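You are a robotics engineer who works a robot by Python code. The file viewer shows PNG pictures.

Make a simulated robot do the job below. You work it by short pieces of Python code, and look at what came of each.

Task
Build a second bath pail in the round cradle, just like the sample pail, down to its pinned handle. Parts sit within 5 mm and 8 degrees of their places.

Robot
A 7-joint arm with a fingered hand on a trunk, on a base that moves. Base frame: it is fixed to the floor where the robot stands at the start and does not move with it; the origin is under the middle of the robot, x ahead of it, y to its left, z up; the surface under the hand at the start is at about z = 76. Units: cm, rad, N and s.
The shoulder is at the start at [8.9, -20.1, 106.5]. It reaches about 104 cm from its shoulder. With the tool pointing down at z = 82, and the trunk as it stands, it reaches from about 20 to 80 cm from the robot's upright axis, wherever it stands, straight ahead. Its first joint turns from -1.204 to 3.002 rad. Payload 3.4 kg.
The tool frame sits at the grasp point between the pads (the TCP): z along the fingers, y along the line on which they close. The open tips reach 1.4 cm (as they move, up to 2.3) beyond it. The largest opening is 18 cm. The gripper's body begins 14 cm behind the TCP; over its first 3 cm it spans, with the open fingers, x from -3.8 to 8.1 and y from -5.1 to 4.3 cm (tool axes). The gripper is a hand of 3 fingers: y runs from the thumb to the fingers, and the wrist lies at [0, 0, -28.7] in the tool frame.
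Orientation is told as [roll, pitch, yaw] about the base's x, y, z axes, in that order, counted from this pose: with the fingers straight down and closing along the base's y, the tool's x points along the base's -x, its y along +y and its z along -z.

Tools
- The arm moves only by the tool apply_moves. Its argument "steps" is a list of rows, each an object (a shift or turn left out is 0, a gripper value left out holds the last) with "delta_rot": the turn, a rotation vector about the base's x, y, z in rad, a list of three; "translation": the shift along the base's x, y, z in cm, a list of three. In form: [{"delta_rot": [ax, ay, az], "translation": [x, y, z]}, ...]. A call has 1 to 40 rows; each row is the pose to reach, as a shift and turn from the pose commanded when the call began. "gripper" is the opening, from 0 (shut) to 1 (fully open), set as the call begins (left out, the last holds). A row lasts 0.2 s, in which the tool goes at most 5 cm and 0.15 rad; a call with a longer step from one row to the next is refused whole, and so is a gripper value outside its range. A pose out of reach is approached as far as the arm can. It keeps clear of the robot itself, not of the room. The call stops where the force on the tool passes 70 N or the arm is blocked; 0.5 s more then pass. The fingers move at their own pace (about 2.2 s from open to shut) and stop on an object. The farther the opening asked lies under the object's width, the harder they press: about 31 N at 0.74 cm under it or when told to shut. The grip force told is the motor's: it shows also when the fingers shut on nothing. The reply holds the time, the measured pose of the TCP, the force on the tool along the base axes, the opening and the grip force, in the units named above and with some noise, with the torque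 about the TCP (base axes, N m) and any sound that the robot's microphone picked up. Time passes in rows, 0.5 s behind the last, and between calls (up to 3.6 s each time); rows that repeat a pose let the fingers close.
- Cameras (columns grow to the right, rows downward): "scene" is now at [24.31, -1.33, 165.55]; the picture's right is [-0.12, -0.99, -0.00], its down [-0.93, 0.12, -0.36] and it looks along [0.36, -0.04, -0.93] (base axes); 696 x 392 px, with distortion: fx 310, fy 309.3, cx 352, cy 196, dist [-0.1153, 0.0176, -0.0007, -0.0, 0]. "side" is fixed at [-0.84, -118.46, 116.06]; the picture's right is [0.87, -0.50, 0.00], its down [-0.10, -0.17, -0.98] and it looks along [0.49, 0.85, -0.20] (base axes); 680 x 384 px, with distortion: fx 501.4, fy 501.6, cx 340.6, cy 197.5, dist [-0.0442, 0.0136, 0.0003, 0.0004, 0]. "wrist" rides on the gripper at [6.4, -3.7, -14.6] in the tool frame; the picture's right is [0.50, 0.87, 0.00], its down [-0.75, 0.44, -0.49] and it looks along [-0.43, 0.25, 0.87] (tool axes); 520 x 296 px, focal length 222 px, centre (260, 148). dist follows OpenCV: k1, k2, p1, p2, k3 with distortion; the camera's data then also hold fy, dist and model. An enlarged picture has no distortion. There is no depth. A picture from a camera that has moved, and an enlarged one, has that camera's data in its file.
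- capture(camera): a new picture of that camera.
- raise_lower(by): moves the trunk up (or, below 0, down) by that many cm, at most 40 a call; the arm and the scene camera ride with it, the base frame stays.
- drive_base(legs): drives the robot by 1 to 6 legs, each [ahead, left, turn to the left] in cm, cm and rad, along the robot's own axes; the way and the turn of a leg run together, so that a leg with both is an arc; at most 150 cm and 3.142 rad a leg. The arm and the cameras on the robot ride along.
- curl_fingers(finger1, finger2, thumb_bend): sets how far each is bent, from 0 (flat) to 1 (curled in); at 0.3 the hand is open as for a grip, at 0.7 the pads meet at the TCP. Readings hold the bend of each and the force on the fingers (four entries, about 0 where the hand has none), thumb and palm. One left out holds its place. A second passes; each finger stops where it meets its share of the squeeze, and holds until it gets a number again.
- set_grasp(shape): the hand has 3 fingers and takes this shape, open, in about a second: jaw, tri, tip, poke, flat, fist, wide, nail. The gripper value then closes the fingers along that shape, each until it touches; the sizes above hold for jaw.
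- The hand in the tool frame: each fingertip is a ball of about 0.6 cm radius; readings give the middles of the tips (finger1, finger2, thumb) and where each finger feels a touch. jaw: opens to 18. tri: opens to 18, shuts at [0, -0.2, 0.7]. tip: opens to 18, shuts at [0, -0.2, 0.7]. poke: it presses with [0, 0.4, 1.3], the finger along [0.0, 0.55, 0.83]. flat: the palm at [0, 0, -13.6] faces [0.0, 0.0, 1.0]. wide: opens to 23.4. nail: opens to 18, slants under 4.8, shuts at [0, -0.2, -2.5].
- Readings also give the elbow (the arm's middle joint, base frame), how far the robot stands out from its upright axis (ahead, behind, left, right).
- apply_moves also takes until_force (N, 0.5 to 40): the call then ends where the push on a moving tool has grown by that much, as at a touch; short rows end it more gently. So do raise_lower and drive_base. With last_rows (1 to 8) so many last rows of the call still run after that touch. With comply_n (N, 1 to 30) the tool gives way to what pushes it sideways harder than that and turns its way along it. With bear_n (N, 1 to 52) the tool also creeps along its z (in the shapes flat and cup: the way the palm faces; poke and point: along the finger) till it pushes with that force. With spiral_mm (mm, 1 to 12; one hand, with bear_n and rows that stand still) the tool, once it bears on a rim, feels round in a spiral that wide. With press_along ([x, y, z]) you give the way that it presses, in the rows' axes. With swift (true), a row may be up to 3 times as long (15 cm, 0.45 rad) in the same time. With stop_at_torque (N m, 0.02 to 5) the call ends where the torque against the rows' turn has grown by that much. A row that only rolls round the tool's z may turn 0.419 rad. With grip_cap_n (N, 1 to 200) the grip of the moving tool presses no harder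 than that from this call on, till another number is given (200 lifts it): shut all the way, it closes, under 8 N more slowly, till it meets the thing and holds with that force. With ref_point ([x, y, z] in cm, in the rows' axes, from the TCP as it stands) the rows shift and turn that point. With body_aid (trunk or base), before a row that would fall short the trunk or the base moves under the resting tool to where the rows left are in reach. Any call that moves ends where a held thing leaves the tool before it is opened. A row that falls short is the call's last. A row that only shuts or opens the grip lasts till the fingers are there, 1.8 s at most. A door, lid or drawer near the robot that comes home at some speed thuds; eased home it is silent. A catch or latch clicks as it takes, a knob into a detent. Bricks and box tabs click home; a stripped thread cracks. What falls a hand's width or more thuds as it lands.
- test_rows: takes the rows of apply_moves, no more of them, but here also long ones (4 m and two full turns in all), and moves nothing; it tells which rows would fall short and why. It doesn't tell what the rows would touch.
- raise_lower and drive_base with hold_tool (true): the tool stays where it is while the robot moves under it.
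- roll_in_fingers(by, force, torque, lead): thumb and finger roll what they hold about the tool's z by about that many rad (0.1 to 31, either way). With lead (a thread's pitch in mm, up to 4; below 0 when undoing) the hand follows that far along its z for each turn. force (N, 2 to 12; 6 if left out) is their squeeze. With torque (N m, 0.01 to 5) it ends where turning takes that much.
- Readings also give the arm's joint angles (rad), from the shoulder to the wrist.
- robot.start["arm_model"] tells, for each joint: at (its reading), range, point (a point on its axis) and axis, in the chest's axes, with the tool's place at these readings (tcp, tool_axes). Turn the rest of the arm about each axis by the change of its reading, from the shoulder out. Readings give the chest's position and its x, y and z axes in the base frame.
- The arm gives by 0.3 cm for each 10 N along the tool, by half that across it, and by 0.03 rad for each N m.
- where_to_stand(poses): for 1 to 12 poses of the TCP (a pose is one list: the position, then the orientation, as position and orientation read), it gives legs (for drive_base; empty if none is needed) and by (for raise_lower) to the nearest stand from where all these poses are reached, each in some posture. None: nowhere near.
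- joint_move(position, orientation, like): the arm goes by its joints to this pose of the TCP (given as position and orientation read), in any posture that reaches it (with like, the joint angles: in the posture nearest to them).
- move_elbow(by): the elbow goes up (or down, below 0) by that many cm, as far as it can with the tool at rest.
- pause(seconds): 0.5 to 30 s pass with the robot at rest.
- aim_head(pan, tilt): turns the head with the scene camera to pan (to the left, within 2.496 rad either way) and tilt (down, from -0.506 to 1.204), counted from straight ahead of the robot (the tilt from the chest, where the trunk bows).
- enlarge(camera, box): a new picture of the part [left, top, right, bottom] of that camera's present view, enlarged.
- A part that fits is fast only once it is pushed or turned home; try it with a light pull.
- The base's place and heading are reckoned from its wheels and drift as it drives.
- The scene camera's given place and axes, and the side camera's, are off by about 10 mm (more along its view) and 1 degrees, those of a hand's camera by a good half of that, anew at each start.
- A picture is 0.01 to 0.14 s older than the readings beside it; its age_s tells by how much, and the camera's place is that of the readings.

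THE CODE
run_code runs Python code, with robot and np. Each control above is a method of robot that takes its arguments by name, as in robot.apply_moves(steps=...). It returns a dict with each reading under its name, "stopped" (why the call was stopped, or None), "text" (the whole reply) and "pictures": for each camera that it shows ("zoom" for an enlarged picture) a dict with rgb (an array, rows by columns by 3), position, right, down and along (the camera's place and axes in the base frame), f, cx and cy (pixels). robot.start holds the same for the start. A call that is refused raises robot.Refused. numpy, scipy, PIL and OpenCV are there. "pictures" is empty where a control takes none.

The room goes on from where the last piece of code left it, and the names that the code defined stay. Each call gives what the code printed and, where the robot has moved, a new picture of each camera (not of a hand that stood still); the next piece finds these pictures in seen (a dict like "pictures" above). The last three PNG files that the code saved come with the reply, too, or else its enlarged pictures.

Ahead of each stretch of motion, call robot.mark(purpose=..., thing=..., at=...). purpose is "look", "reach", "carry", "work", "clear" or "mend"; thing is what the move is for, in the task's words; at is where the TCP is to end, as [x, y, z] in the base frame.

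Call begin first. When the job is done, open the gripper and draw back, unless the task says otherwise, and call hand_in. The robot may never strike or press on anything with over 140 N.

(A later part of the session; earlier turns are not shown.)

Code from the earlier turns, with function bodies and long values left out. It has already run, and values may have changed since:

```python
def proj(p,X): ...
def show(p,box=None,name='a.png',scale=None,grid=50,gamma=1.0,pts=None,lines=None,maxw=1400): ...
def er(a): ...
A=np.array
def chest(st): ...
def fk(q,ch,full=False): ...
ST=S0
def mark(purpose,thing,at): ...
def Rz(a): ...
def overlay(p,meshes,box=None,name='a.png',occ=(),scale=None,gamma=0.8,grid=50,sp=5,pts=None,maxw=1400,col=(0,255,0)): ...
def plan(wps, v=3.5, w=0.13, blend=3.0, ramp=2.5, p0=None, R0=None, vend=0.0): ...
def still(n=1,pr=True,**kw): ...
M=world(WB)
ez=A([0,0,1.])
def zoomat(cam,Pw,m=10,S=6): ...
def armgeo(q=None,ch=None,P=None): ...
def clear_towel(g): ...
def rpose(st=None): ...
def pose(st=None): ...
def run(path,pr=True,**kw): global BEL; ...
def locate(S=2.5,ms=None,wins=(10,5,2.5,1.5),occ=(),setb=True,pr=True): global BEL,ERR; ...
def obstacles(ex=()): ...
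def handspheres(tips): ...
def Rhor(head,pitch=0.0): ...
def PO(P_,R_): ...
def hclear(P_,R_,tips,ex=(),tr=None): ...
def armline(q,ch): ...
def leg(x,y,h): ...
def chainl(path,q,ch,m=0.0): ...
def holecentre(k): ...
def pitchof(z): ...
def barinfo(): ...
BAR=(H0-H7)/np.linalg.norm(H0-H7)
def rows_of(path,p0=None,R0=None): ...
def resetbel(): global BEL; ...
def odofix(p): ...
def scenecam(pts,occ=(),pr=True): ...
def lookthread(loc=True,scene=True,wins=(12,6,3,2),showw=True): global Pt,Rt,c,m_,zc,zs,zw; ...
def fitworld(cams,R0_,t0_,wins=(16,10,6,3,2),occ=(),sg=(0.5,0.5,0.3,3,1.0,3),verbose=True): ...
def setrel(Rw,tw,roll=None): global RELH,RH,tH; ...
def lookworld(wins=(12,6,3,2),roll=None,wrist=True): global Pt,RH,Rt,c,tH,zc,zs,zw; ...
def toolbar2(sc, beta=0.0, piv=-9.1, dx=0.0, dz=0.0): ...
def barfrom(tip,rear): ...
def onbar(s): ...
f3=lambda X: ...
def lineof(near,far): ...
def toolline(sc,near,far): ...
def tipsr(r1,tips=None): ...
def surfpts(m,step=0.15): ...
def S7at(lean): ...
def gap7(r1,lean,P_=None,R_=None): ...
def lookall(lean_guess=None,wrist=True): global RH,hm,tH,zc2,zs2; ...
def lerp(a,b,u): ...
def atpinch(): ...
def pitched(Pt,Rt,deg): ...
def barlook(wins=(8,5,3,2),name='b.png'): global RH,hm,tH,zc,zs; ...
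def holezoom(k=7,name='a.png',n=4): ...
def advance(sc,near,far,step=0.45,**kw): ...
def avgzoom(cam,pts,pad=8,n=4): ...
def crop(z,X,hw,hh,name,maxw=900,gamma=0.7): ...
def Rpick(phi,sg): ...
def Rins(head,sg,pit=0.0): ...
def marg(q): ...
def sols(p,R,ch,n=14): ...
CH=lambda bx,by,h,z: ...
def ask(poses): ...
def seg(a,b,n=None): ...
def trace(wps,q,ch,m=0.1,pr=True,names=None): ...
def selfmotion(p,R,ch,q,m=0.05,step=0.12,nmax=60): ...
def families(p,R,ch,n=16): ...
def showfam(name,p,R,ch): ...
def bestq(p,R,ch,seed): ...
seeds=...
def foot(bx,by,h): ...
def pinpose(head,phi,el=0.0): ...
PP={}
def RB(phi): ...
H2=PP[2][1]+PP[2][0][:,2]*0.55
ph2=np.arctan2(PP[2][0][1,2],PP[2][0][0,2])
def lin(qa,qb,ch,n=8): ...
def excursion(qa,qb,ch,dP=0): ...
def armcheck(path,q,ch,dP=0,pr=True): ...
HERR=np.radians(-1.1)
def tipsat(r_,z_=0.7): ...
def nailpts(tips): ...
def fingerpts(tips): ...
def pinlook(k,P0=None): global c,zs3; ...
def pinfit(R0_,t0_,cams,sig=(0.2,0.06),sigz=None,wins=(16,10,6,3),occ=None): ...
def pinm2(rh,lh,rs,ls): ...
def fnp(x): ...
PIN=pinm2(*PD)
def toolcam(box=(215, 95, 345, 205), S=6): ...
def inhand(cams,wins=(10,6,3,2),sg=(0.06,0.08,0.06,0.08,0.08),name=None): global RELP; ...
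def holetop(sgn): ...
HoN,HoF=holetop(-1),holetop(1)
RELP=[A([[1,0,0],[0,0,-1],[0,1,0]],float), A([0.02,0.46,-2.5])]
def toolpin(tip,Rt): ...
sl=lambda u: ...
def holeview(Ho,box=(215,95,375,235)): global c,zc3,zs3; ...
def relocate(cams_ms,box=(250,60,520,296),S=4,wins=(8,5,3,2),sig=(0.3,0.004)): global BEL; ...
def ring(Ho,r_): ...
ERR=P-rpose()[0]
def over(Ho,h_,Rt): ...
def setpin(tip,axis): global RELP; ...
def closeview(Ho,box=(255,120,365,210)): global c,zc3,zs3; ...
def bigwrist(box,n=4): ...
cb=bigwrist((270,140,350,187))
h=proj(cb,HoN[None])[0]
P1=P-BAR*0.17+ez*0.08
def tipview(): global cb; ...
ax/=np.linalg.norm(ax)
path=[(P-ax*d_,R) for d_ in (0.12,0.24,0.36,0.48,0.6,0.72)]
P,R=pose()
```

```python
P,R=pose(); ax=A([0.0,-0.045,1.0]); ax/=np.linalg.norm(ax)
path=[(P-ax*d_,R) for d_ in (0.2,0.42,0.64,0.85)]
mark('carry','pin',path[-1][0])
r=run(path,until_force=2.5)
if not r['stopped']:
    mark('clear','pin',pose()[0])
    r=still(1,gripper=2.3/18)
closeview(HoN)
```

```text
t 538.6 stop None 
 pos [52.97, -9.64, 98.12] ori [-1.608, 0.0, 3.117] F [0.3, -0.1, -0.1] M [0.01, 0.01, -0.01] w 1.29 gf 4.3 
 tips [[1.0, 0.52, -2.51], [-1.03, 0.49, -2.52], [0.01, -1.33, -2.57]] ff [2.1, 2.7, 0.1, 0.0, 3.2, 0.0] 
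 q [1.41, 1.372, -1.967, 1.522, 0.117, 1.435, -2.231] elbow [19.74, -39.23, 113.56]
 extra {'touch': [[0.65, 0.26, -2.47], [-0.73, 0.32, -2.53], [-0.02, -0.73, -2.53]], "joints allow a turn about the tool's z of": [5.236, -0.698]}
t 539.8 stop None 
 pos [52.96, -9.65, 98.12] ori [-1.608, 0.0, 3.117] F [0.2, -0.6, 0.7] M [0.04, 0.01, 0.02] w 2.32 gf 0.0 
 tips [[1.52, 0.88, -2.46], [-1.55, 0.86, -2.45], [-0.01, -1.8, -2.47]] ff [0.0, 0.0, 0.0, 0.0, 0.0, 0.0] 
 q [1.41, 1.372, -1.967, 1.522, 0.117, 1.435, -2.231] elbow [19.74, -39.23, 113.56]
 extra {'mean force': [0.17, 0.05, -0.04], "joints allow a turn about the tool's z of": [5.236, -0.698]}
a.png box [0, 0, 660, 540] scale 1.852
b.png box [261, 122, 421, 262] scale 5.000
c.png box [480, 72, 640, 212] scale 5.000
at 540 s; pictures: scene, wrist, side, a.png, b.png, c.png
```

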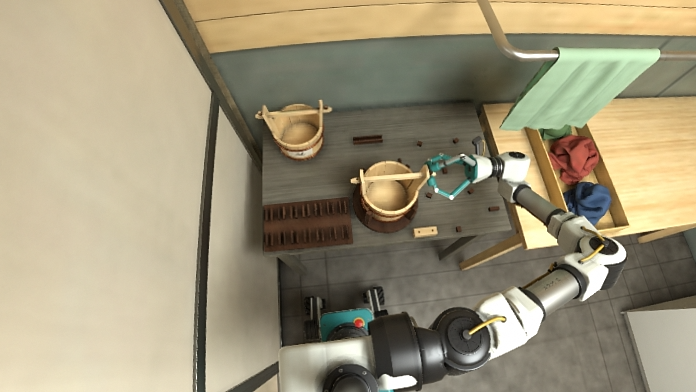

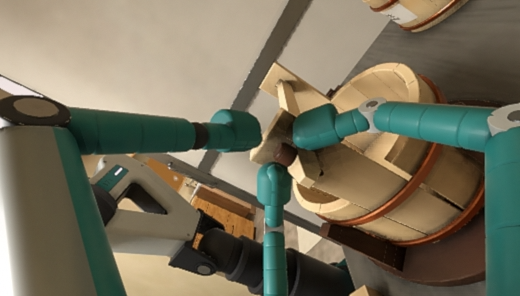

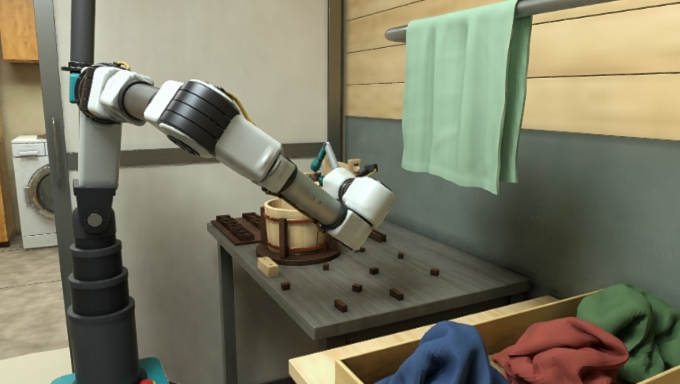

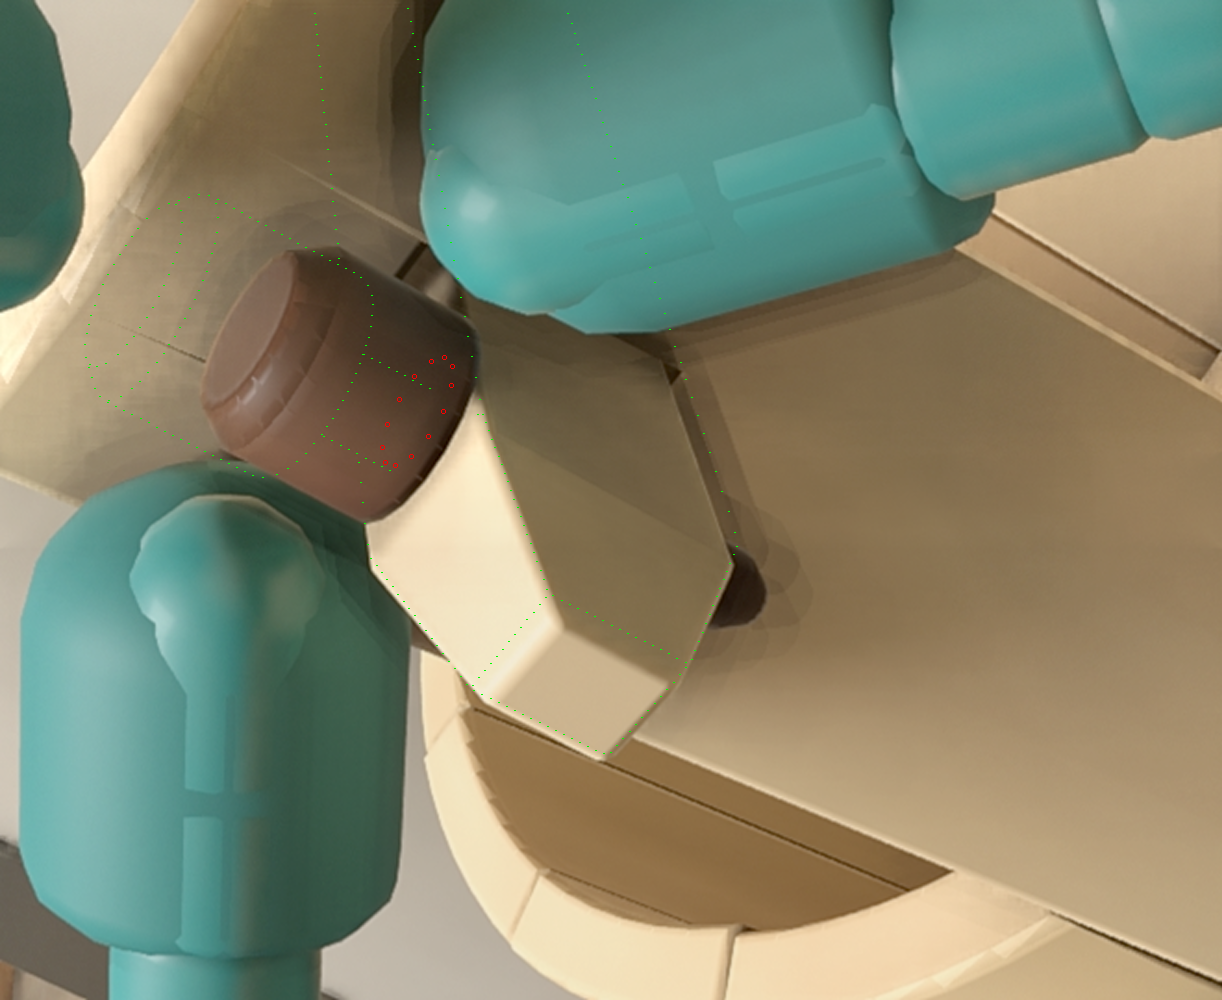

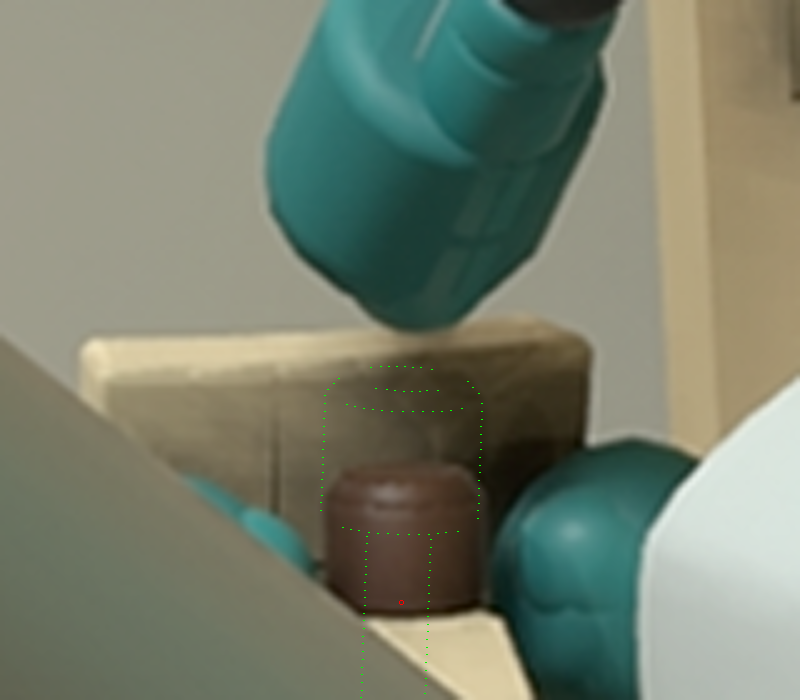

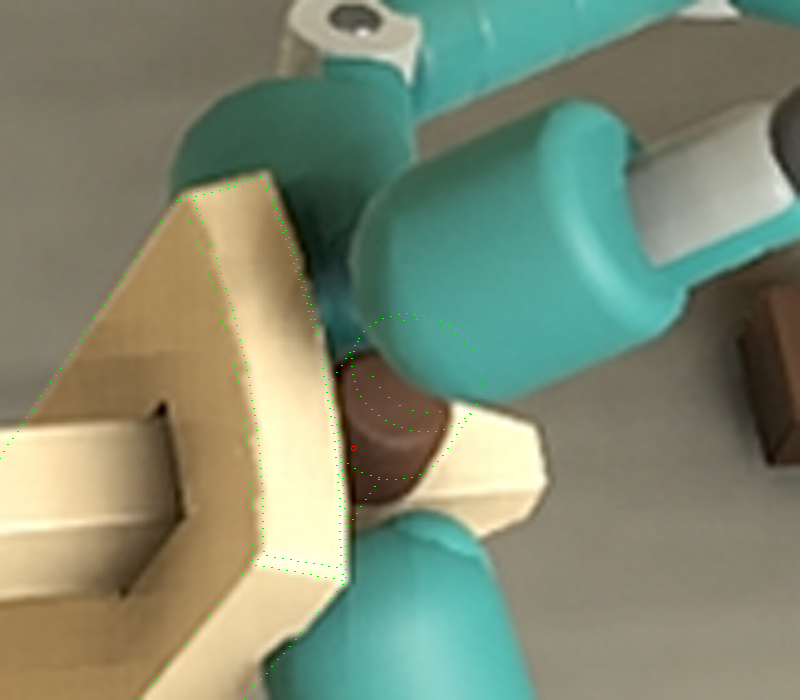

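```python
sc_=robot.capture(camera='scene')['pictures']['scene']
zb=robot.enlarge(camera='scene',box=[230,250,430,392])['pictures']['zoom']
show(zb,name='a.png',maxw=1300,grid=50,gamma=0.7)
print({k:(v if k!='rgb' else v.shape) for k,v in zb.items()})
```

```text
a.png box [0, 0, 696, 390] scale 1.868
{'position': array([ 16.4 ,  16.2 , 177.13]), 'right': array([-0.12, -0.99, -0.01]), 'down': array([-0.92,  0.12, -0.36]), 'along': array([ 0.36, -0.04, -0.93]), 'f': 771.7, 'cx': 407.8, 'cy': -135.3, 'age_s': 0.031, 'rgb': (390, 696, 3)}
at 540 s; pictures: a.png
```

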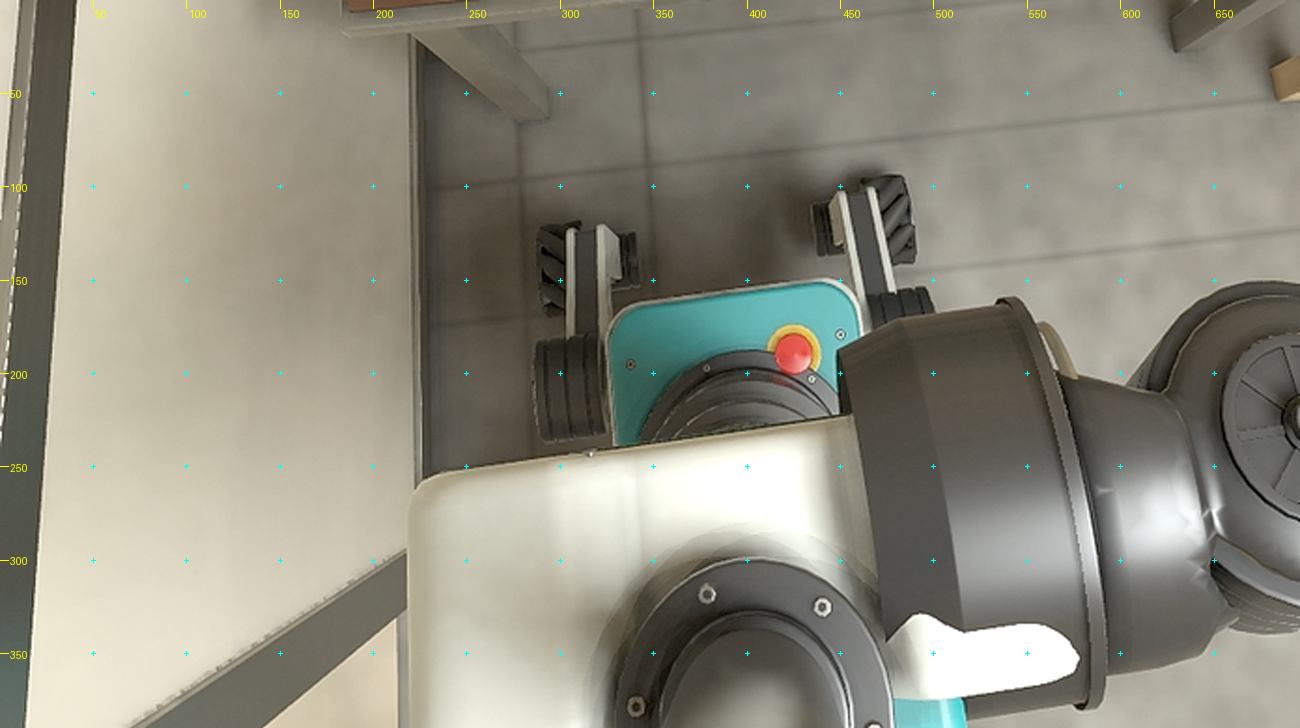

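```python
def gz(u,v,z):
    d=A(zb['along'])+A(zb['right'])*(u-zb['cx'])/zb['f']+A(zb['down'])*(v-zb['cy'])/zb['f']; o=A(zb['position']); return (o+d*(z-o[2])/d[2]).round(1)
for nme,u,v,z in [('FL wheel',287,122,8),('FR wheel',484,94,8),('L motor',286,205,22),('wall foot a',228,50,0),('wall foot b',228,250,0),('table leg',290,66,0),('door frame',215,300,0)]:
    print(nme,gz(u,v,z))
print(ST['robot x, y, heading'])
seeds['F2']=A([0.6,-0.1,0.3,1.4,-1.97,-1.65,-2.2])
RFf=lambda dl: Rhor(np.radians(-92.45+dl),np.radians(-1.0))
res=[]
for h,by in ((0.0,24),(0.3,21),(0.5,19),(0.7,17),(0.9,16)):
    for bx in (-4,-10,-16,-22):
        ch=CH(bx,by,h,117.5); R_=RFf(14); p_=toolpin(HoF,R_)[0]
        q,e=bestq(p_,R_,ch,seeds['F2']); el=armline(q,ch)[3]
        res.append((marg(q).min() if e<0.2 else -1,np.hypot(el[0]-bx,el[1]-by),(bx,by,h),q,el))
for m_,d_,st_,q,el in res: print(round(m_,2),round(d_),st_,q.round(2),el.round(0))
```

```text
FL wheel [28.1 41.1  8. ]
FR wheel [28.6 -0.5  8. ]
L motor [12.6 40.2 22. ]
wall foot a [45.7 54.5  0. ]
wall foot b [ 5.1 56.1  0. ]
table leg [40.5 40.9  0. ]
door frame [-3.7 59.   0. ]
[4.91, 18.18, 0.001]
0.1 24 (-4, 24, 0.0) [ 0.58 -0.3  -0.45  1.28 -1.71 -1.88 -1.86] [18. 15. 85.]
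0.1 28 (-10, 24, 0.0) [ 0.74 -0.3  -0.42  1.03 -1.61 -1.88 -1.75] [17. 15. 88.]
0.1 33 (-16, 24, 0.0) [ 0.93 -0.3  -0.44  0.71 -1.45 -1.88 -1.59] [16. 15. 93.]
0.06 41 (-22, 24, 0.0) [ 1.36 -0.27 -1.98  0.32  0.36 -1.95 -1.17] [ 18.  14. 106.]
0.16 23 (-4, 21, 0.3) [ 0.5  -0.24 -0.16  1.46 -1.84 -1.84 -1.92] [18. 16. 83.]
0.18 27 (-10, 21, 0.3) [ 0.64 -0.22 -0.1   1.25 -1.79 -1.82 -1.84] [17. 17. 85.]
0.2 32 (-16, 21, 0.3) [ 0.79 -0.2  -0.03  1.   -1.76 -1.8  -1.73] [15. 18. 89.]
0.22 36 (-22, 21, 0.3) [ 0.98 -0.19  0.05  0.67 -1.74 -1.78 -1.57] [14. 19. 94.]
0.2 22 (-4, 19, 0.5) [ 0.46 -0.21  0.03  1.57 -1.9  -1.81 -1.95] [18. 17. 82.]
0.23 26 (-10, 19, 0.5) [ 0.59 -0.18  0.11  1.38 -1.87 -1.78 -1.88] [16. 18. 84.]
0.25 31 (-16, 19, 0.5) [ 0.73 -0.15  0.19  1.16 -1.86 -1.75 -1.78] [15. 19. 87.]
0.28 36 (-22, 19, 0.5) [ 0.89 -0.12  0.29  0.89 -1.89 -1.72 -1.65] [14. 21. 91.]
0.23 22 (-4, 17, 0.7) [ 0.43 -0.18  0.23  1.67 -1.93 -1.78 -1.97] [18. 18. 82.]
0.27 26 (-10, 17, 0.7) [ 0.55 -0.14  0.31  1.5  -1.91 -1.74 -1.91] [16. 19. 83.]
0.31 31 (-16, 17, 0.7) [ 0.68 -0.09  0.4   1.3  -1.92 -1.69 -1.82] [15. 21. 86.]
0.35 36 (-22, 17, 0.7) [ 0.83 -0.05  0.51  1.06 -1.97 -1.65 -1.71] [13. 23. 89.]
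0.26 22 (-4, 16, 0.9) [ 0.39 -0.14  0.45  1.78 -1.93 -1.74 -2.  ] [18. 19. 81.]
0.32 26 (-10, 16, 0.9) [ 0.51 -0.09  0.53  1.61 -1.93 -1.68 -1.94] [16. 21. 82.]
0.37 31 (-16, 16, 0.9) [ 0.63 -0.03  0.62  1.43 -1.95 -1.62 -1.86] [14. 23. 84.]
0.43 36 (-22, 16, 0.9) [ 0.77  0.03  0.73  1.21 -2.01 -1.57 -1.75] [13. 25. 88.]
at 540 s; pictures: none, as the robot has not moved
```

```python
M['pinN']=PIN.moved(np.eye(3),HoN+A([-0.08,0,0]))
P,R=pose(); tips=A(ST['fingertips']); q0=A(ST['joint angles']); chn=chest(ST); dP=P-fk(q0,chn)[0]; print(dP)
Rg=RB(ph2)
def full_exc(qa,qb,n=17):
    cl=[];tw=[]
    for u in np.linspace(0,1,n):
        q=qa+(qb-qa)*u; p_,R_=fk(q,chn); p_=p_+dP
        cl.append(hclear(p_,R_,tips)[0]); tw.append(clear_towel(armgeo(q,chn,p_)))
    return excursion(qa,qb,chn,dP)[:2],min(cl),np.min(tw,0).round(1)
for tgt,hd,pt in [((58,-13,106),40,10),((62,-11,106),15,10),((62,-9,106),5,20),((64,-9,105),-5,25)]:
    wps=[(P-R[:,2]*4.0+ez*0.8,R),(A([53.5,-15.5,104.0]),lerp((P,R),(P,Rhor(np.radians(hd),np.radians(pt))),0.35)[1]),(A(tgt,float),Rhor(np.radians(hd),np.radians(pt)))]
    path=plan(wps,v=2.8,w=0.12,blend=2.5,ramp=2.0)
    Q_=chainl([(p_-dP,R_) for p_,R_ in path],q0,chn,0.1); qa=Q_[-1]
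    for zt_,sd in ((92,[1.8,0.8,-1.8,1.6,1.6,-1.4,-2.4]),(98,[1.9,0.8,-1.8,1.6,1.6,-1.5,-2.4])):
        qb,e=bestq(np.r_[H2[0]+4,H2[1]-0.5,zt_]-dP,Rg,chn,A(sd))
        print(tgt,hd,pt,len(path),qa.round(2),'->',zt_,qb.round(2),full_exc(qa,qb),min(hclear(p_,R_,tips)[0] for p_,R_ in path[2:]))
```

```text
[ 0.25 -1.3  -0.11]
(58, -13, 106) 40 10 11 [ 1.61  1.85 -1.91  2.27  0.2   0.26 -2.07] -> 92 [ 1.86  0.74 -1.78  1.5   1.72 -1.51 -2.59] ((np.float64(14.9), np.float64(1.2)), np.float64(4.14), array([4.2, 8.6])) 3.24
(58, -13, 106) 40 10 11 [ 1.61  1.85 -1.91  2.27  0.2   0.26 -2.07] -> 98 [ 2.    0.71 -1.85  1.46  1.83 -1.55 -2.62] ((np.float64(15.2), np.float64(3.2)), np.float64(4.33), array([3.6, 5.3])) 3.24
(62, -11, 106) 15 10 14 [ 1.14  1.68 -1.51  2.41 -0.56 -0.53 -1.19] -> 92 [ 1.86  0.74 -1.78  1.5   1.72 -1.51 -2.59] ((np.float64(15.1), np.float64(2.9)), np.float64(3.99), array([11. ,  8.6])) 3.08
(62, -11, 106) 15 10 14 [ 1.14  1.68 -1.51  2.41 -0.56 -0.53 -1.19] -> 98 [ 2.    0.71 -1.85  1.46  1.83 -1.55 -2.62] ((np.float64(16.0), np.float64(5.5)), np.float64(4.26), array([10.9,  7. ])) 3.08
(62, -9, 106) 5 20 16 [-0.18  2.47 -0.38  2.41 -0.66 -0.76 -0.27] -> 92 [ 1.86  0.74 -1.78  1.5   1.72 -1.51 -2.59] ((np.float64(44.9), np.float64(10.0)), np.float64(6.84), array([0.8, 8.6])) 2.95
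(62, -9, 106) 5 20 16 [-0.18  2.47 -0.38  2.41 -0.66 -0.76 -0.27] -> 98 [ 2.    0.71 -1.85  1.46  1.83 -1.55 -2.62] ((np.float64(45.7), np.float64(13.8)), np.float64(6.84), array([0.6, 7. ])) 2.95
(64, -9, 105) -5 25 18 [-0.25  2.47 -0.21  2.41 -0.26 -0.74 -0.47] -> 92 [ 1.86  0.74 -1.78  1.5   1.72 -1.51 -2.59] ((np.float64(43.7), np.float64(10.6)), np.float64(6.34), array([0.2, 8.6])) 2.83
(64, -9, 105) -5 25 18 [-0.25  2.47 -0.21  2.41 -0.26 -0.74 -0.47] -> 98 [ 2.    0.71 -1.85  1.46  1.83 -1.55 -2.62] ((np.float64(44.4), np.float64(14.6)), np.float64(6.87), array([0.1, 7. ])) 2.83
at 540 s; pictures: none, as the robot has not moved
```

```python
def nailpts(tips):
    out=[]
    for i,(t,a) in enumerate(zip(tips,np.radians((30,150,270)))):
        d=er(a); r_=t@d
        if i<2: out.append(A([3.0*d+[0,0,-13.6],(r_*0.45+7.25)*d+[0,0,-8.35],(r_+3.5)*d+[0,0,-3.8],t]))
        else: out.append(A([3.0*d+[0,0,-13.6],(r_*0.45+8.4)*d+[0,0,-8.9],(r_+2.7)*d+[0,0,-5.2],t]))
    return out
Re=Rhor(np.radians(33),np.radians(10)); tgt=A([59,-12,106.0])
wps=[(P-R[:,2]*3.5+ez*0.7,R),(A([53.5,-15.0,104.0]),lerp((P,R),(P,Re),0.35)[1]),(tgt,Re)]
path=plan(wps,v=2.6,w=0.12,blend=2.5,ramp=2.0)
cl=[float(hclear(p_,R_,tips)[0]) for p_,R_ in path]; print(cl)
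Q_=armcheck(path,q0,chn,dP)
qb,e=bestq(np.r_[H2[0]+4,H2[1]-0.5,92]-dP,Rg,chn,A([1.8,0.8,-1.8,1.6,1.6,-1.4,-2.4])); print(full_exc(Q_[-1],qb))
t=robot.test_rows(steps=rows_of(path))['text']; assert 'every row is in reach' in t, t
mark('clear','pin',tgt)
r=run(path)
q0=A(ST['joint angles']); chn=chest(ST); dP=pose()[0]-fk(q0,chn)[0]
qb,e=bestq(np.r_[H2[0]+4,H2[1]-0.5,92]-dP,Rg,chn,A([1.8,0.8,-1.8,1.6,1.6,-1.4,-2.4])); print(qb.round(2),full_exc(q0,qb))
for u in np.linspace(0,1,7): print((fk(q0+(qb-q0)*u,chn)[0]+dP).round(0))
```

```text
[0.43, 1.17, 2.91, 3.97, 5.16, 4.96, 4.2, 3.73, 3.69, 3.86, 4.06, 4.16]
towel/rail min [ 4.3 26. ] at [1 4] end q [ 1.94  1.87 -2.19  2.41  0.39 -0.02 -2.28] margin 0.1
((np.float64(13.6), np.float64(0.5)), np.float64(2.23), array([5.6, 7.5]))
t 542.8 stop None 
 pos [59.29, -10.99, 105.87] ori [-1.394, 0.005, 2.143] F [-0.4, 0.7, -0.1] M [-0.05, 0.05, 0.02] w 2.33 gf 0.1 
 tips [[1.54, 0.9, -2.46], [-1.55, 0.86, -2.45], [-0.01, -1.8, -2.47]] ff [0.0, 0.1, 0.1, 0.1, 0.1, 0.0] 
 q [1.974, 1.874, -2.218, 2.417, 0.407, -0.035, -2.307] elbow [1.29, -39.5, 112.56]
 extra {"joints allow a turn about the tool's z of": [6.109, -2.269]}
[ 1.85  0.74 -1.77  1.49  1.72 -1.51 -2.6 ] ((np.float64(13.8), np.float64(0.4)), np.float64(2.2), array([5.5, 7.3]))
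[ 59. -12. 106.]
[ 67. -18. 101.]
[ 72. -22.  97.]
[ 76. -24.  94.]
[ 77. -23.  93.]
[ 76. -18.  92.]
[ 73. -11.  92.]
at 543 s; pictures: scene, wrist, side
```

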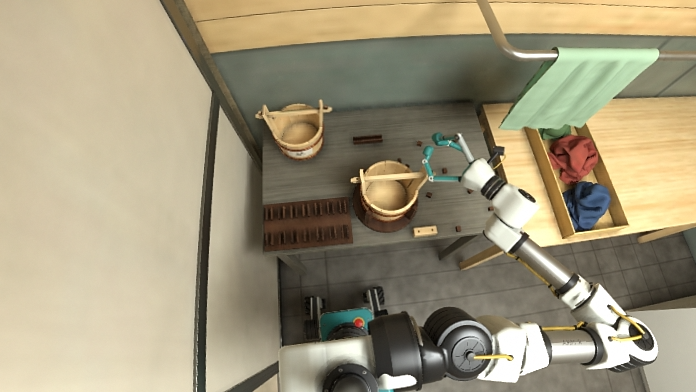

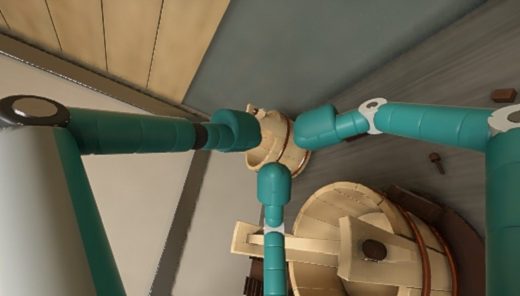

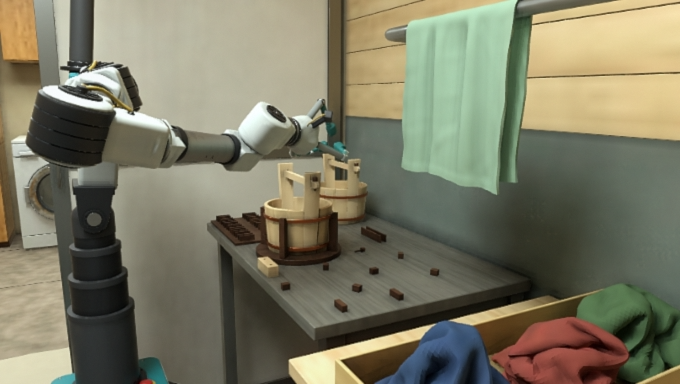

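```python
import inspect
from PIL import Image
r=robot.capture(camera='scene'); Image.fromarray(r['pictures']['scene']['rgb']).save('s0.png')
r=robot.capture(camera='side'); Image.fromarray(r['pictures']['side']['rgb']).save('s1.png')
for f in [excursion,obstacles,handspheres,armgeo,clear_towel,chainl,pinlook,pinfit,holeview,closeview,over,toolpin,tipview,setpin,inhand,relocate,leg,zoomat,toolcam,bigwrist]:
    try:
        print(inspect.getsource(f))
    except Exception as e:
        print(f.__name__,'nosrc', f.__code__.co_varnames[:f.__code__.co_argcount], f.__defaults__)
print(chn,dP,tips,H2,ph2,PP)
```

```text
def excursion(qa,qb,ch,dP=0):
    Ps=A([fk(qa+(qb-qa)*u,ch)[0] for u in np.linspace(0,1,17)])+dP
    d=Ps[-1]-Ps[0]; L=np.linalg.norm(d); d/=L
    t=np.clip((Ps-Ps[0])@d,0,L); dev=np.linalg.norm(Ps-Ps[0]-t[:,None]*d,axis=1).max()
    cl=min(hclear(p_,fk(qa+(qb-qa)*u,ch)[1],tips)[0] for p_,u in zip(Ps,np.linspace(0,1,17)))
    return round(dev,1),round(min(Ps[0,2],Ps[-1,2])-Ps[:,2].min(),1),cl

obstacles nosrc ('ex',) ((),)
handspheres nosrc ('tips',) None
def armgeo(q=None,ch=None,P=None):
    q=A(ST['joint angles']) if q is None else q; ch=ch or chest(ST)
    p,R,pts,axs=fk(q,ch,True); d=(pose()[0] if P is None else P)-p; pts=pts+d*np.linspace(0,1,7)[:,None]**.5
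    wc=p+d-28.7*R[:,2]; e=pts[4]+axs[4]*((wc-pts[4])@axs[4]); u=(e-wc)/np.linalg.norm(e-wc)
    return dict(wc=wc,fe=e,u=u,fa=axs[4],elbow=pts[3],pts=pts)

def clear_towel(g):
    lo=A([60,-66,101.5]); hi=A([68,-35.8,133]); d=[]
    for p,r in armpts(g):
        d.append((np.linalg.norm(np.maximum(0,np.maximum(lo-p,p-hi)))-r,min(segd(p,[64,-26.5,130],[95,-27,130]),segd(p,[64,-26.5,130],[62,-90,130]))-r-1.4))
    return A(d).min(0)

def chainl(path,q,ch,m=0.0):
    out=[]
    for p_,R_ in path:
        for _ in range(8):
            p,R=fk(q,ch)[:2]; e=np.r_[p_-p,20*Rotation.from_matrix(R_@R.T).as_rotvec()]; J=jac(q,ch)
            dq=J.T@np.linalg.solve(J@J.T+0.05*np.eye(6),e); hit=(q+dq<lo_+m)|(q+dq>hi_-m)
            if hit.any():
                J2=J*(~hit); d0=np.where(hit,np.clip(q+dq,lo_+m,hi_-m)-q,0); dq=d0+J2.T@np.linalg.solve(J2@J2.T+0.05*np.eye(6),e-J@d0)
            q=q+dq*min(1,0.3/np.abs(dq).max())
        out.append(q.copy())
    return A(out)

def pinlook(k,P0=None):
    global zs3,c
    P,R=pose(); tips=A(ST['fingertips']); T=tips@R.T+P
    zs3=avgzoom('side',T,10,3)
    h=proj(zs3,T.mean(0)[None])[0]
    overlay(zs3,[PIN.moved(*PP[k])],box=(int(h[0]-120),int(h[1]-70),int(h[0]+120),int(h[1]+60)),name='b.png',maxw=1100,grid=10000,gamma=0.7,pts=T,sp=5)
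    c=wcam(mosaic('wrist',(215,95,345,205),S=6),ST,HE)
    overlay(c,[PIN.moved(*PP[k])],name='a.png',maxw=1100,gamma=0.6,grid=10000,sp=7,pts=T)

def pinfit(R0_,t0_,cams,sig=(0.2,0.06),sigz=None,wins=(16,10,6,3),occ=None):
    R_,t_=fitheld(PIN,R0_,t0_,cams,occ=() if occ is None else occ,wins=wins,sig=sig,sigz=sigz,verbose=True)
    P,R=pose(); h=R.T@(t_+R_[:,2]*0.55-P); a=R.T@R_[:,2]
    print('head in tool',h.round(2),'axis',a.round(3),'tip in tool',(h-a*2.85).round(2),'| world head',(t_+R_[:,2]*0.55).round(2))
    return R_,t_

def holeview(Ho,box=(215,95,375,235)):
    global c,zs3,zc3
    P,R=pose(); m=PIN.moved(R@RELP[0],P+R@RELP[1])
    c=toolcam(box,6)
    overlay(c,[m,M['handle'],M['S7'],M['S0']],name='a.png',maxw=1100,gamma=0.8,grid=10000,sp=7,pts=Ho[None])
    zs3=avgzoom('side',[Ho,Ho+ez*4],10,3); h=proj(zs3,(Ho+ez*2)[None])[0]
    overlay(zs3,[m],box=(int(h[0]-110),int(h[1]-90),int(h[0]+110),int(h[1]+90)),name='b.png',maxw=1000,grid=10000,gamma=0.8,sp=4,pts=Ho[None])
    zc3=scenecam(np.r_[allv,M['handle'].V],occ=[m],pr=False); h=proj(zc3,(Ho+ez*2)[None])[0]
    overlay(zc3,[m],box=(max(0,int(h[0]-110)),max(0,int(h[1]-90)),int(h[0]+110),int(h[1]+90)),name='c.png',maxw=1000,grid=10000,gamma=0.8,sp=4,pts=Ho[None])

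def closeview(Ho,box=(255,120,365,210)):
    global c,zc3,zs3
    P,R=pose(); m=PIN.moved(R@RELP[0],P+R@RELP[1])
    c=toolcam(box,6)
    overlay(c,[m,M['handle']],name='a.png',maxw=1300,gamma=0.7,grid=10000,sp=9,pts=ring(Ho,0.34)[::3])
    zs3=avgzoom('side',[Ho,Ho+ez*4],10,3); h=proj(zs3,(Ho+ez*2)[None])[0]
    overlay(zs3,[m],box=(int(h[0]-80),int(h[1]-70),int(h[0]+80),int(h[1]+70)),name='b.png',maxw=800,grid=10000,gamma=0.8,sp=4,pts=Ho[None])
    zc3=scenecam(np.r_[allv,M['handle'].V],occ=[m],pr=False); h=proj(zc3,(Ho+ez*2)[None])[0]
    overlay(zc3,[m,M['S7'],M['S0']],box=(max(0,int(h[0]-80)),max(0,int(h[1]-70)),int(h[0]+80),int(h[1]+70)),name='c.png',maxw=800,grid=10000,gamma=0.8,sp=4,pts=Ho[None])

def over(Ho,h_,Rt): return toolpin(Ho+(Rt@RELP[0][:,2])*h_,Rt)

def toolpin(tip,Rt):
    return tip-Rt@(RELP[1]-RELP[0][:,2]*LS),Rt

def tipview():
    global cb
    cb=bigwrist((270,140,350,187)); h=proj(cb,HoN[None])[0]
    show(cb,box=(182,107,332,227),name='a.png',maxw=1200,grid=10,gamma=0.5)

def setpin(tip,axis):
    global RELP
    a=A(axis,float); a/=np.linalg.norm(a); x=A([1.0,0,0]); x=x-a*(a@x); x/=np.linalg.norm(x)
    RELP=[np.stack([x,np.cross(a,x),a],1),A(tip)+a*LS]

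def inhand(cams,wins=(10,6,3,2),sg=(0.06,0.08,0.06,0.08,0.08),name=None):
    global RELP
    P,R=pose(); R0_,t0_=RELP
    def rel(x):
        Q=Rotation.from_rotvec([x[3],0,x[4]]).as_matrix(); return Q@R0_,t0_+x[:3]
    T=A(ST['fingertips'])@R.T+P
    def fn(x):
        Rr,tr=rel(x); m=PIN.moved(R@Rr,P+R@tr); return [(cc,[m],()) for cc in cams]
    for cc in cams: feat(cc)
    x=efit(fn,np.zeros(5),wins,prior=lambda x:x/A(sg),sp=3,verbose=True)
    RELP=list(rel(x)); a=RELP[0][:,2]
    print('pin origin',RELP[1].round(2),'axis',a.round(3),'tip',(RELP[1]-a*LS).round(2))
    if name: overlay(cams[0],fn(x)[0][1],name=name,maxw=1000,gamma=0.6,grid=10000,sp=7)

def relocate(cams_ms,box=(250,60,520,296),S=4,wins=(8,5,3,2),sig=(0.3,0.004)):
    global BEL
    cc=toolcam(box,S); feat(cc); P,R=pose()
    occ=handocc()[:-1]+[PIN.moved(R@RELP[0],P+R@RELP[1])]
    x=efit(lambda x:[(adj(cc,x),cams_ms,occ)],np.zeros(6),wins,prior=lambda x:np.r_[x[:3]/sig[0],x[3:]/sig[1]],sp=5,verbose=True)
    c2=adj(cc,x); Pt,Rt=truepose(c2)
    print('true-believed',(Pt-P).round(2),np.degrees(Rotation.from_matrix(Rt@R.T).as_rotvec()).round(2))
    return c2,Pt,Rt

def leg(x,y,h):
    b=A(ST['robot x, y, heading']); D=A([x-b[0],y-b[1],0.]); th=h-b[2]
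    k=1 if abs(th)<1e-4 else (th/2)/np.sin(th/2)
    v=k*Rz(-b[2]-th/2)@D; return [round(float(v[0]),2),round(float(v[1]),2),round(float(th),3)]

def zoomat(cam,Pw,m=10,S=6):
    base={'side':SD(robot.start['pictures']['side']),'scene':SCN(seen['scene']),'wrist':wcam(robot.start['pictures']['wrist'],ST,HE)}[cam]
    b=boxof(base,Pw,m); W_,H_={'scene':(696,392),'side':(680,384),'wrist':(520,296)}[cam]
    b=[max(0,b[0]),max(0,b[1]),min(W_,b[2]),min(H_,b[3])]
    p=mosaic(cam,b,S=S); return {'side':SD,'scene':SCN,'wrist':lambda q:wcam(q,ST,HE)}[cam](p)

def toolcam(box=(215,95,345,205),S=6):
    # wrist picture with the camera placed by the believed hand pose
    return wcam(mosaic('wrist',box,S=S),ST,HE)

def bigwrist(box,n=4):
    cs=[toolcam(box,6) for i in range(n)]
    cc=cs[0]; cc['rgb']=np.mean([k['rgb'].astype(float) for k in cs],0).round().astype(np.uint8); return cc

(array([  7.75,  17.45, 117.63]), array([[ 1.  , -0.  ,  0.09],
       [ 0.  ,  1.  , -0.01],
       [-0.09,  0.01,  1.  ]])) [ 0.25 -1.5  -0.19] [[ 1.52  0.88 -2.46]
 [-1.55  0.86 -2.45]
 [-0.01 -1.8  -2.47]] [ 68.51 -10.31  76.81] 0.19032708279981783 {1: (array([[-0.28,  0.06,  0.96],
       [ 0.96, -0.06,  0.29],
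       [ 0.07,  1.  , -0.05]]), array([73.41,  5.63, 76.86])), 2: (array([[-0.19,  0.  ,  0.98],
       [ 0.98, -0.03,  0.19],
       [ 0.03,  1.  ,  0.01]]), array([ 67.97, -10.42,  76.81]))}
at 543 s; pictures: s0.png, s1.png
```

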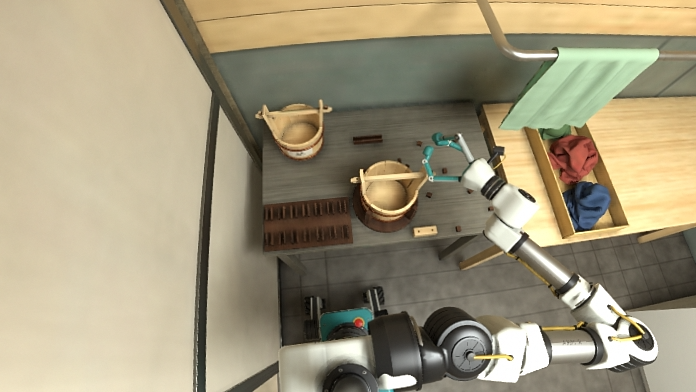

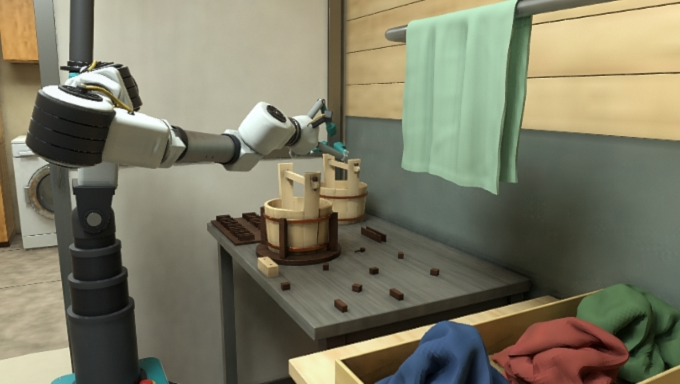

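```python
q0=A(ST['joint angles']); chn=chest(ST); tips=A(ST['fingertips'])
print(pose()[0].round(2),fk(q0,chn)[0].round(2))
Rg=RB(ph2)
qb0=A([1.85,0.74,-1.77,1.49,1.72,-1.51,-2.6])
for tgt in [(H2[0]+4,H2[1]-0.5,92),(H2[0]+4,H2[1]-0.5,96),(H2[0]+4,H2[1]-2.5,96),(H2[0]+4,H2[1]-0.5,99),(H2[0]+5,H2[1]-2,99),(H2[0]+4,H2[1]-2,102)]:
    tgt=A(tgt)
    qb,e=bestq(tgt-dP,Rg,chn,qb0)
    print(tgt.round(1),qb.round(2),round(e,3),full_exc(q0,qb,25))
    print([hclear(fk(q0+(qb-q0)*u,chn)[0]+dP,fk(q0+(qb-q0)*u,chn)[1],tips)[:2] for u in np.linspace(0,1,7)])
    print([ (fk(q0+(qb-q0)*u,chn)[0]+dP).round(0) for u in np.linspace(0,1,7)])
```

```text
[ 59. -12. 106.] [ 58.75 -10.5  106.19]
[ 72.5 -10.8  92. ] [ 1.85  0.74 -1.78  1.49  1.72 -1.51 -2.6 ] 0.0 ((np.float64(13.8), np.float64(0.4)), np.float64(2.2), array([5.5, 7.3]))
[(np.float64(4.11), 'S7'), (np.float64(2.69), 'S7'), (np.float64(7.91), 'S7'), (np.float64(11.74), 'S7'), (np.float64(12.77), 'post3'), (np.float64(11.64), 'S9'), (np.float64(8.96), 'S10')]
[array([ 59., -12., 106.]), array([ 67., -18., 101.]), array([ 72., -22.,  97.]), array([ 76., -24.,  94.]), array([ 77., -23.,  93.]), array([ 76., -18.,  92.]), array([ 73., -11.,  92.])]
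[ 72.5 -10.8  96. ] [ 1.95  0.72 -1.82  1.47  1.79 -1.54 -2.61] 0.001 ((np.float64(13.9), np.float64(1.7)), np.float64(2.37), array([5.2, 5.2]))
[(np.float64(4.11), 'S7'), (np.float64(2.9), 'S7'), (np.float64(8.26), 'S7'), (np.float64(12.09), 'S7'), (np.float64(13.38), 'S7'), (np.float64(13.33), 'S7'), (np.float64(11.94), 'S10')]
[array([ 59., -12., 106.]), array([ 67., -18., 101.]), array([ 72., -23.,  98.]), array([ 76., -24.,  96.]), array([ 77., -23.,  94.]), array([ 76., -18.,  95.]), array([ 73., -11.,  96.])]
[ 72.5 -12.8  96. ] [ 1.93  0.75 -1.8   1.46  1.77 -1.55 -2.65] 0.001 ((np.float64(13.3), np.float64(1.6)), np.float64(2.46), array([4.6, 4.5]))
[(np.float64(4.11), 'S7'), (np.float64(3.2), 'S7'), (np.float64(8.77), 'S7'), (np.float64(12.63), 'S7'), (np.float64(13.75), 'S7'), (np.float64(13.22), 'S7'), (np.float64(12.33), 'S10')]
[array([ 59., -12., 106.]), array([ 67., -19., 101.]), array([ 72., -24.,  98.]), array([ 76., -26.,  96.]), array([ 77., -24.,  95.]), array([ 76., -20.,  95.]), array([ 73., -13.,  96.])]
[ 72.5 -10.8  99. ] [ 2.01  0.7  -1.86  1.45  1.84 -1.56 -2.63] 0.001 ((np.float64(14.6), np.float64(3.1)), np.float64(2.5), array([5. , 3.6]))
[(np.float64(4.11), 'S7'), (np.float64(3.11), 'S7'), (np.float64(8.67), 'S7'), (np.float64(12.54), 'S7'), (np.float64(13.86), 'S7'), (np.float64(14.04), 'S7'), (np.float64(14.48), 'S10')]
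[array([ 59., -12., 106.]), array([ 67., -18., 101.]), array([ 73., -23.,  98.]), array([ 76., -25.,  96.]), array([ 77., -23.,  96.]), array([ 76., -18.,  97.]), array([ 73., -11.,  99.])]
[ 73.5 -12.3  99. ] [ 1.98  0.7  -1.82  1.39  1.82 -1.58 -2.67] 0.001 ((np.float64(14.8), np.float64(2.9)), np.float64(2.52), array([4. , 2.8]))
[(np.float64(4.11), 'S7'), (np.float64(3.61), 'S7'), (np.float64(9.78), 'S7'), (np.float64(13.88), 'S7'), (np.float64(15.13), 'S7'), (np.float64(14.88), 'S7'), (np.float64(15.21), 'S10')]
[array([ 59., -12., 106.]), array([ 67., -19., 101.]), array([ 73., -24.,  98.]), array([ 77., -26.,  97.]), array([ 78., -25.,  96.]), array([ 77., -20.,  97.]), array([ 74., -12.,  99.])]
[ 72.5 -12.3 102. ] [ 2.07  0.7  -1.88  1.41  1.88 -1.6  -2.67] 0.001 ((np.float64(15.2), np.float64(4.9)), np.float64(2.59), array([4.1, 1.3]))
[(np.float64(4.11), 'S7'), (np.float64(3.57), 'S7'), (np.float64(9.55), 'S7'), (np.float64(13.54), 'S7'), (np.float64(14.82), 'S7'), (np.float64(14.98), 'S7'), (np.float64(15.43), 'S7')]
[array([ 59., -12., 106.]), array([ 67., -19., 101.]), array([ 73., -24.,  99.]), array([ 76., -26.,  97.]), array([ 77., -25.,  97.]), array([ 76., -20.,  99.]), array([ 73., -12., 102.])]
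at 543 s; pictures: none, as the robot has not moved
```

```python
tgt=A([H2[0]+4,H2[1]-1.5,92.5])
qb,e=bestq(tgt-dP,Rg,chn,qb0); print(qb.round(2),full_exc(q0,qb,25))
mark('reach','second pin',tgt)
po=PO(tgt-ERR,Rz(-HERR)@Rg)
ST=robot.joint_move(position=po[:3],orientation=po[3:],like=[float(v) for v in qb])
resetbel(); print(ST['text']); print(pose()[0].round(2))
```

```text
[ 1.85  0.75 -1.77  1.49  1.72 -1.52 -2.62] ((np.float64(13.4), np.float64(0.5)), np.float64(2.29), array([5.2, 6.8]))
clock: 546.1
position: [72.71, -10.63, 92.3]
orientation: [0.0, -0.003, 1.775]
wrist_force: [0.4, 0.3, 1.5]
moment: [-0.02, 0.01, -0.01]
grip_width: 2.37
finger_force: 0.1
shape: nail
bend: [0.71, 0.71, 0.48]
finger forces: [0.0, 0.0, 0.0, 0.1, 0.0, 0.1]
fingertips: [[1.54, 0.9, -2.46], [-1.55, 0.86, -2.45], [-0.01, -1.8, -2.47]]
joint angles: [1.817, 0.77, -1.702, 1.508, 1.679, -1.555, -2.616]
elbow: [38.89, -26.34, 121.67]
trunk travel left (down, up): [-28.1, 26.1]
robot x, y, heading: [4.91, 18.18, 0.001]
stands out: [77.2, 26.7, 26.5, 52.8]
chest position: [8.14, 17.45, 117.49]
chest axes: [[0.9956, 0.0009, -0.0933], [-0.0005, 1.0, 0.0045], [0.0933, -0.0044, 0.9956]]
head pan, tilt: [-0.122, 1.196]
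[ 72.58 -11.7   92.47]
at 546 s; pictures: scene, wrist, side
```

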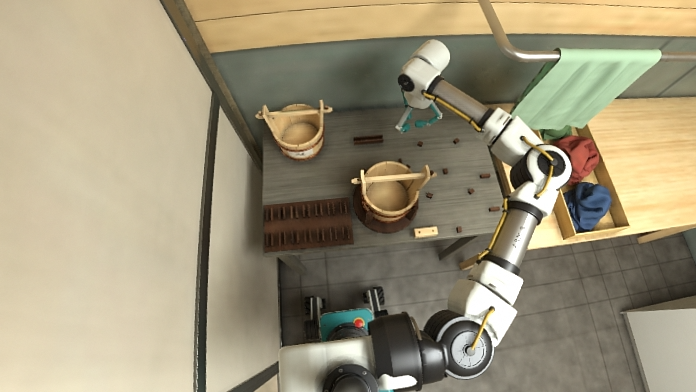

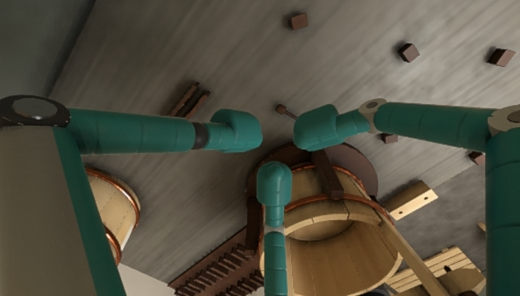

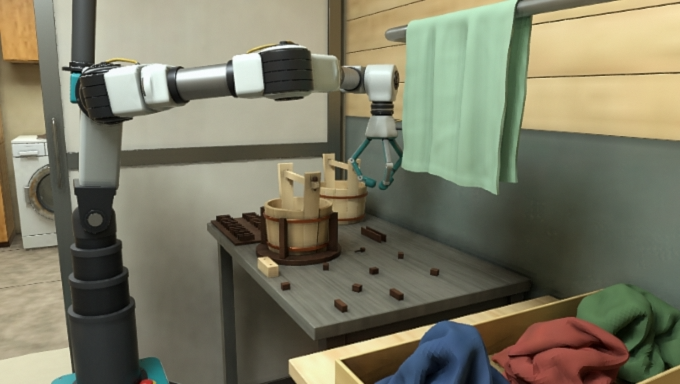

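```python
print(list(M.keys()))
P_b,R_b=pose()
out=locate(setb=False)
print(type(out))
print(ERR,np.degrees(HERR))
```

```text
['base', 'step', 'ped', 'post0', 'post1', 'post2', 'post3', 'rack', 'railN00', 'railN01', 'railN10', 'railN11', 'railN20', 'railN21', 'railN30', 'railN31', 'railN40', 'railN41', 'railN50', 'railN51', 'railN60', 'railN61', 'railF00', 'railF01', 'railF10', 'railF11', 'railF20', 'railF21', 'railF30', 'railF31', 'railF40', 'railF41', 'railF50', 'railF51', 'railF60', 'railF61', 'block', 'sample', 'sfloor', 'shU', 'shD', 'sT0', 'sT1', 'shandle', 'hold0', 'hold1', 'disc', 'hoopS', 'hoopL', 'S10', 'S9', 'S11', 'S12', 'S13', 'S8', 'S0', 'S1', 'S6', 'S5', 'S2', 'S3', 'S4', 'blk1', 'rest1', 'rest2', 'blk2', 'blk3', 'blk4', 'blk5', 'blk6', 'S7', 'handle', 'pinN']
n [1449] med 0.40 in1px 0.85
true-believed [-0.09 -0.34 -0.21] [-0.31  0.05  0.15] true-reported [-0.22 -1.41 -0.04] [-0.31  0.05 -0.95]
<class 'tuple'>
[-0.16 -1.17  0.11] -1.1
at 546 s; pictures: 2912_zoom.png, 2913_zoom.png, 2914_zoom.png
```

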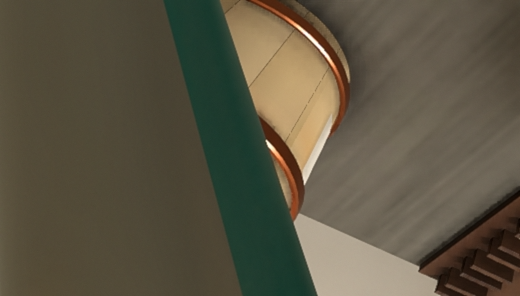

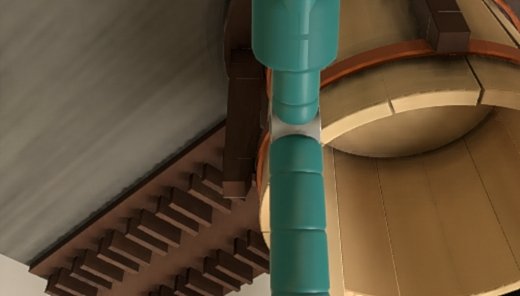

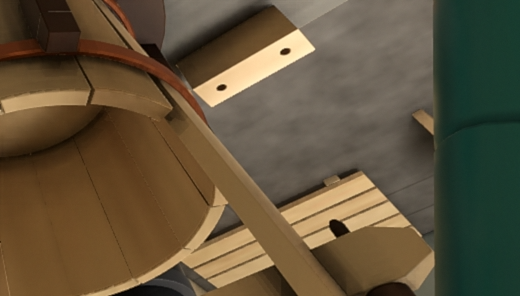

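```python
ERR=A([-0.22,-1.41,0.2]); resetbel(); print(pose()[0].round(2))
P,R=pose(); tips=A(ST['fingertips'])
c=toolcam((240,75,330,140),6)
overlay(c,[PIN.moved(*PP[2])],name='a.png',maxw=1100,gamma=0.6,grid=10000,sp=7)
zs3=avgzoom('side',[H2,H2+[-3,0,1]],10,3)
h=proj(zs3,A(H2)[None])[0]
overlay(zs3,[PIN.moved(*PP[2])],box=(max(0,int(h[0]-100)),max(0,int(h[1]-60)),int(h[0]+100),int(h[1]+60)),name='b.png',maxw=1000,grid=10000,gamma=0.7,sp=5)
Pg=A([H2[0],H2[1],76.2])-Rg@A([0,-0.15,-2.52]); print(Pg)
for dx in [0,1,2,3,4]:
    print(dx,[hclear(Pg+A([dx,0,h_]),Rg,tips)[:2] for h_ in [16,12,10,8,6,4,2,1,0.6]])
```

```text
[ 72.49 -12.04  92.5 ]
a.png box [0, 0, 540, 390] scale 2.037
b.png box [268, 138, 468, 258] scale 5.000
[ 68.36 -10.34  73.68]
0 [(np.float64(4.42), 'S10'), (np.float64(2.13), 'S10'), (np.float64(1.21), 'S10'), (np.float64(0.24), 'S10'), (np.float64(0.14), 'S10'), (np.float64(-0.06), 'hoopL'), (np.float64(0.5), 'S10'), (np.float64(0.53), 'base'), (np.float64(0.27), 'base')]
1 [(np.float64(5.07), 'S10'), (np.float64(2.97), 'S10'), (np.float64(2.09), 'S10'), (np.float64(1.11), 'S10'), (np.float64(1.09), 'hoopL'), (np.float64(0.89), 'hoopL'), (np.float64(1.47), 'S10'), (np.float64(1.28), 'base'), (np.float64(1.11), 'base')]
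2 [(np.float64(5.79), 'S10'), (np.float64(3.84), 'S10'), (np.float64(2.95), 'S10'), (np.float64(2.06), 'S10'), (np.float64(1.99), 'hoopL'), (np.float64(1.86), 'hoopL'), (np.float64(2.45), 'S10'), (np.float64(2.14), 'base'), (np.float64(1.95), 'base')]
3 [(np.float64(6.56), 'S10'), (np.float64(4.71), 'S10'), (np.float64(3.8), 'S10'), (np.float64(3.03), 'S10'), (np.float64(2.93), 'hoopL'), (np.float64(2.84), 'hoopL'), (np.float64(3.44), 'S10'), (np.float64(3.0), 'base'), (np.float64(2.82), 'base')]
4 [(np.float64(7.38), 'S10'), (np.float64(5.59), 'S10'), (np.float64(4.64), 'S10'), (np.float64(4.01), 'S10'), (np.float64(3.89), 'hoopL'), (np.float64(3.82), 'hoopL'), (np.float64(3.77), 'hold0'), (np.float64(3.31), 'hold0'), (np.float64(3.18), 'hold0')]
at 546 s; pictures: a.png, b.png
```

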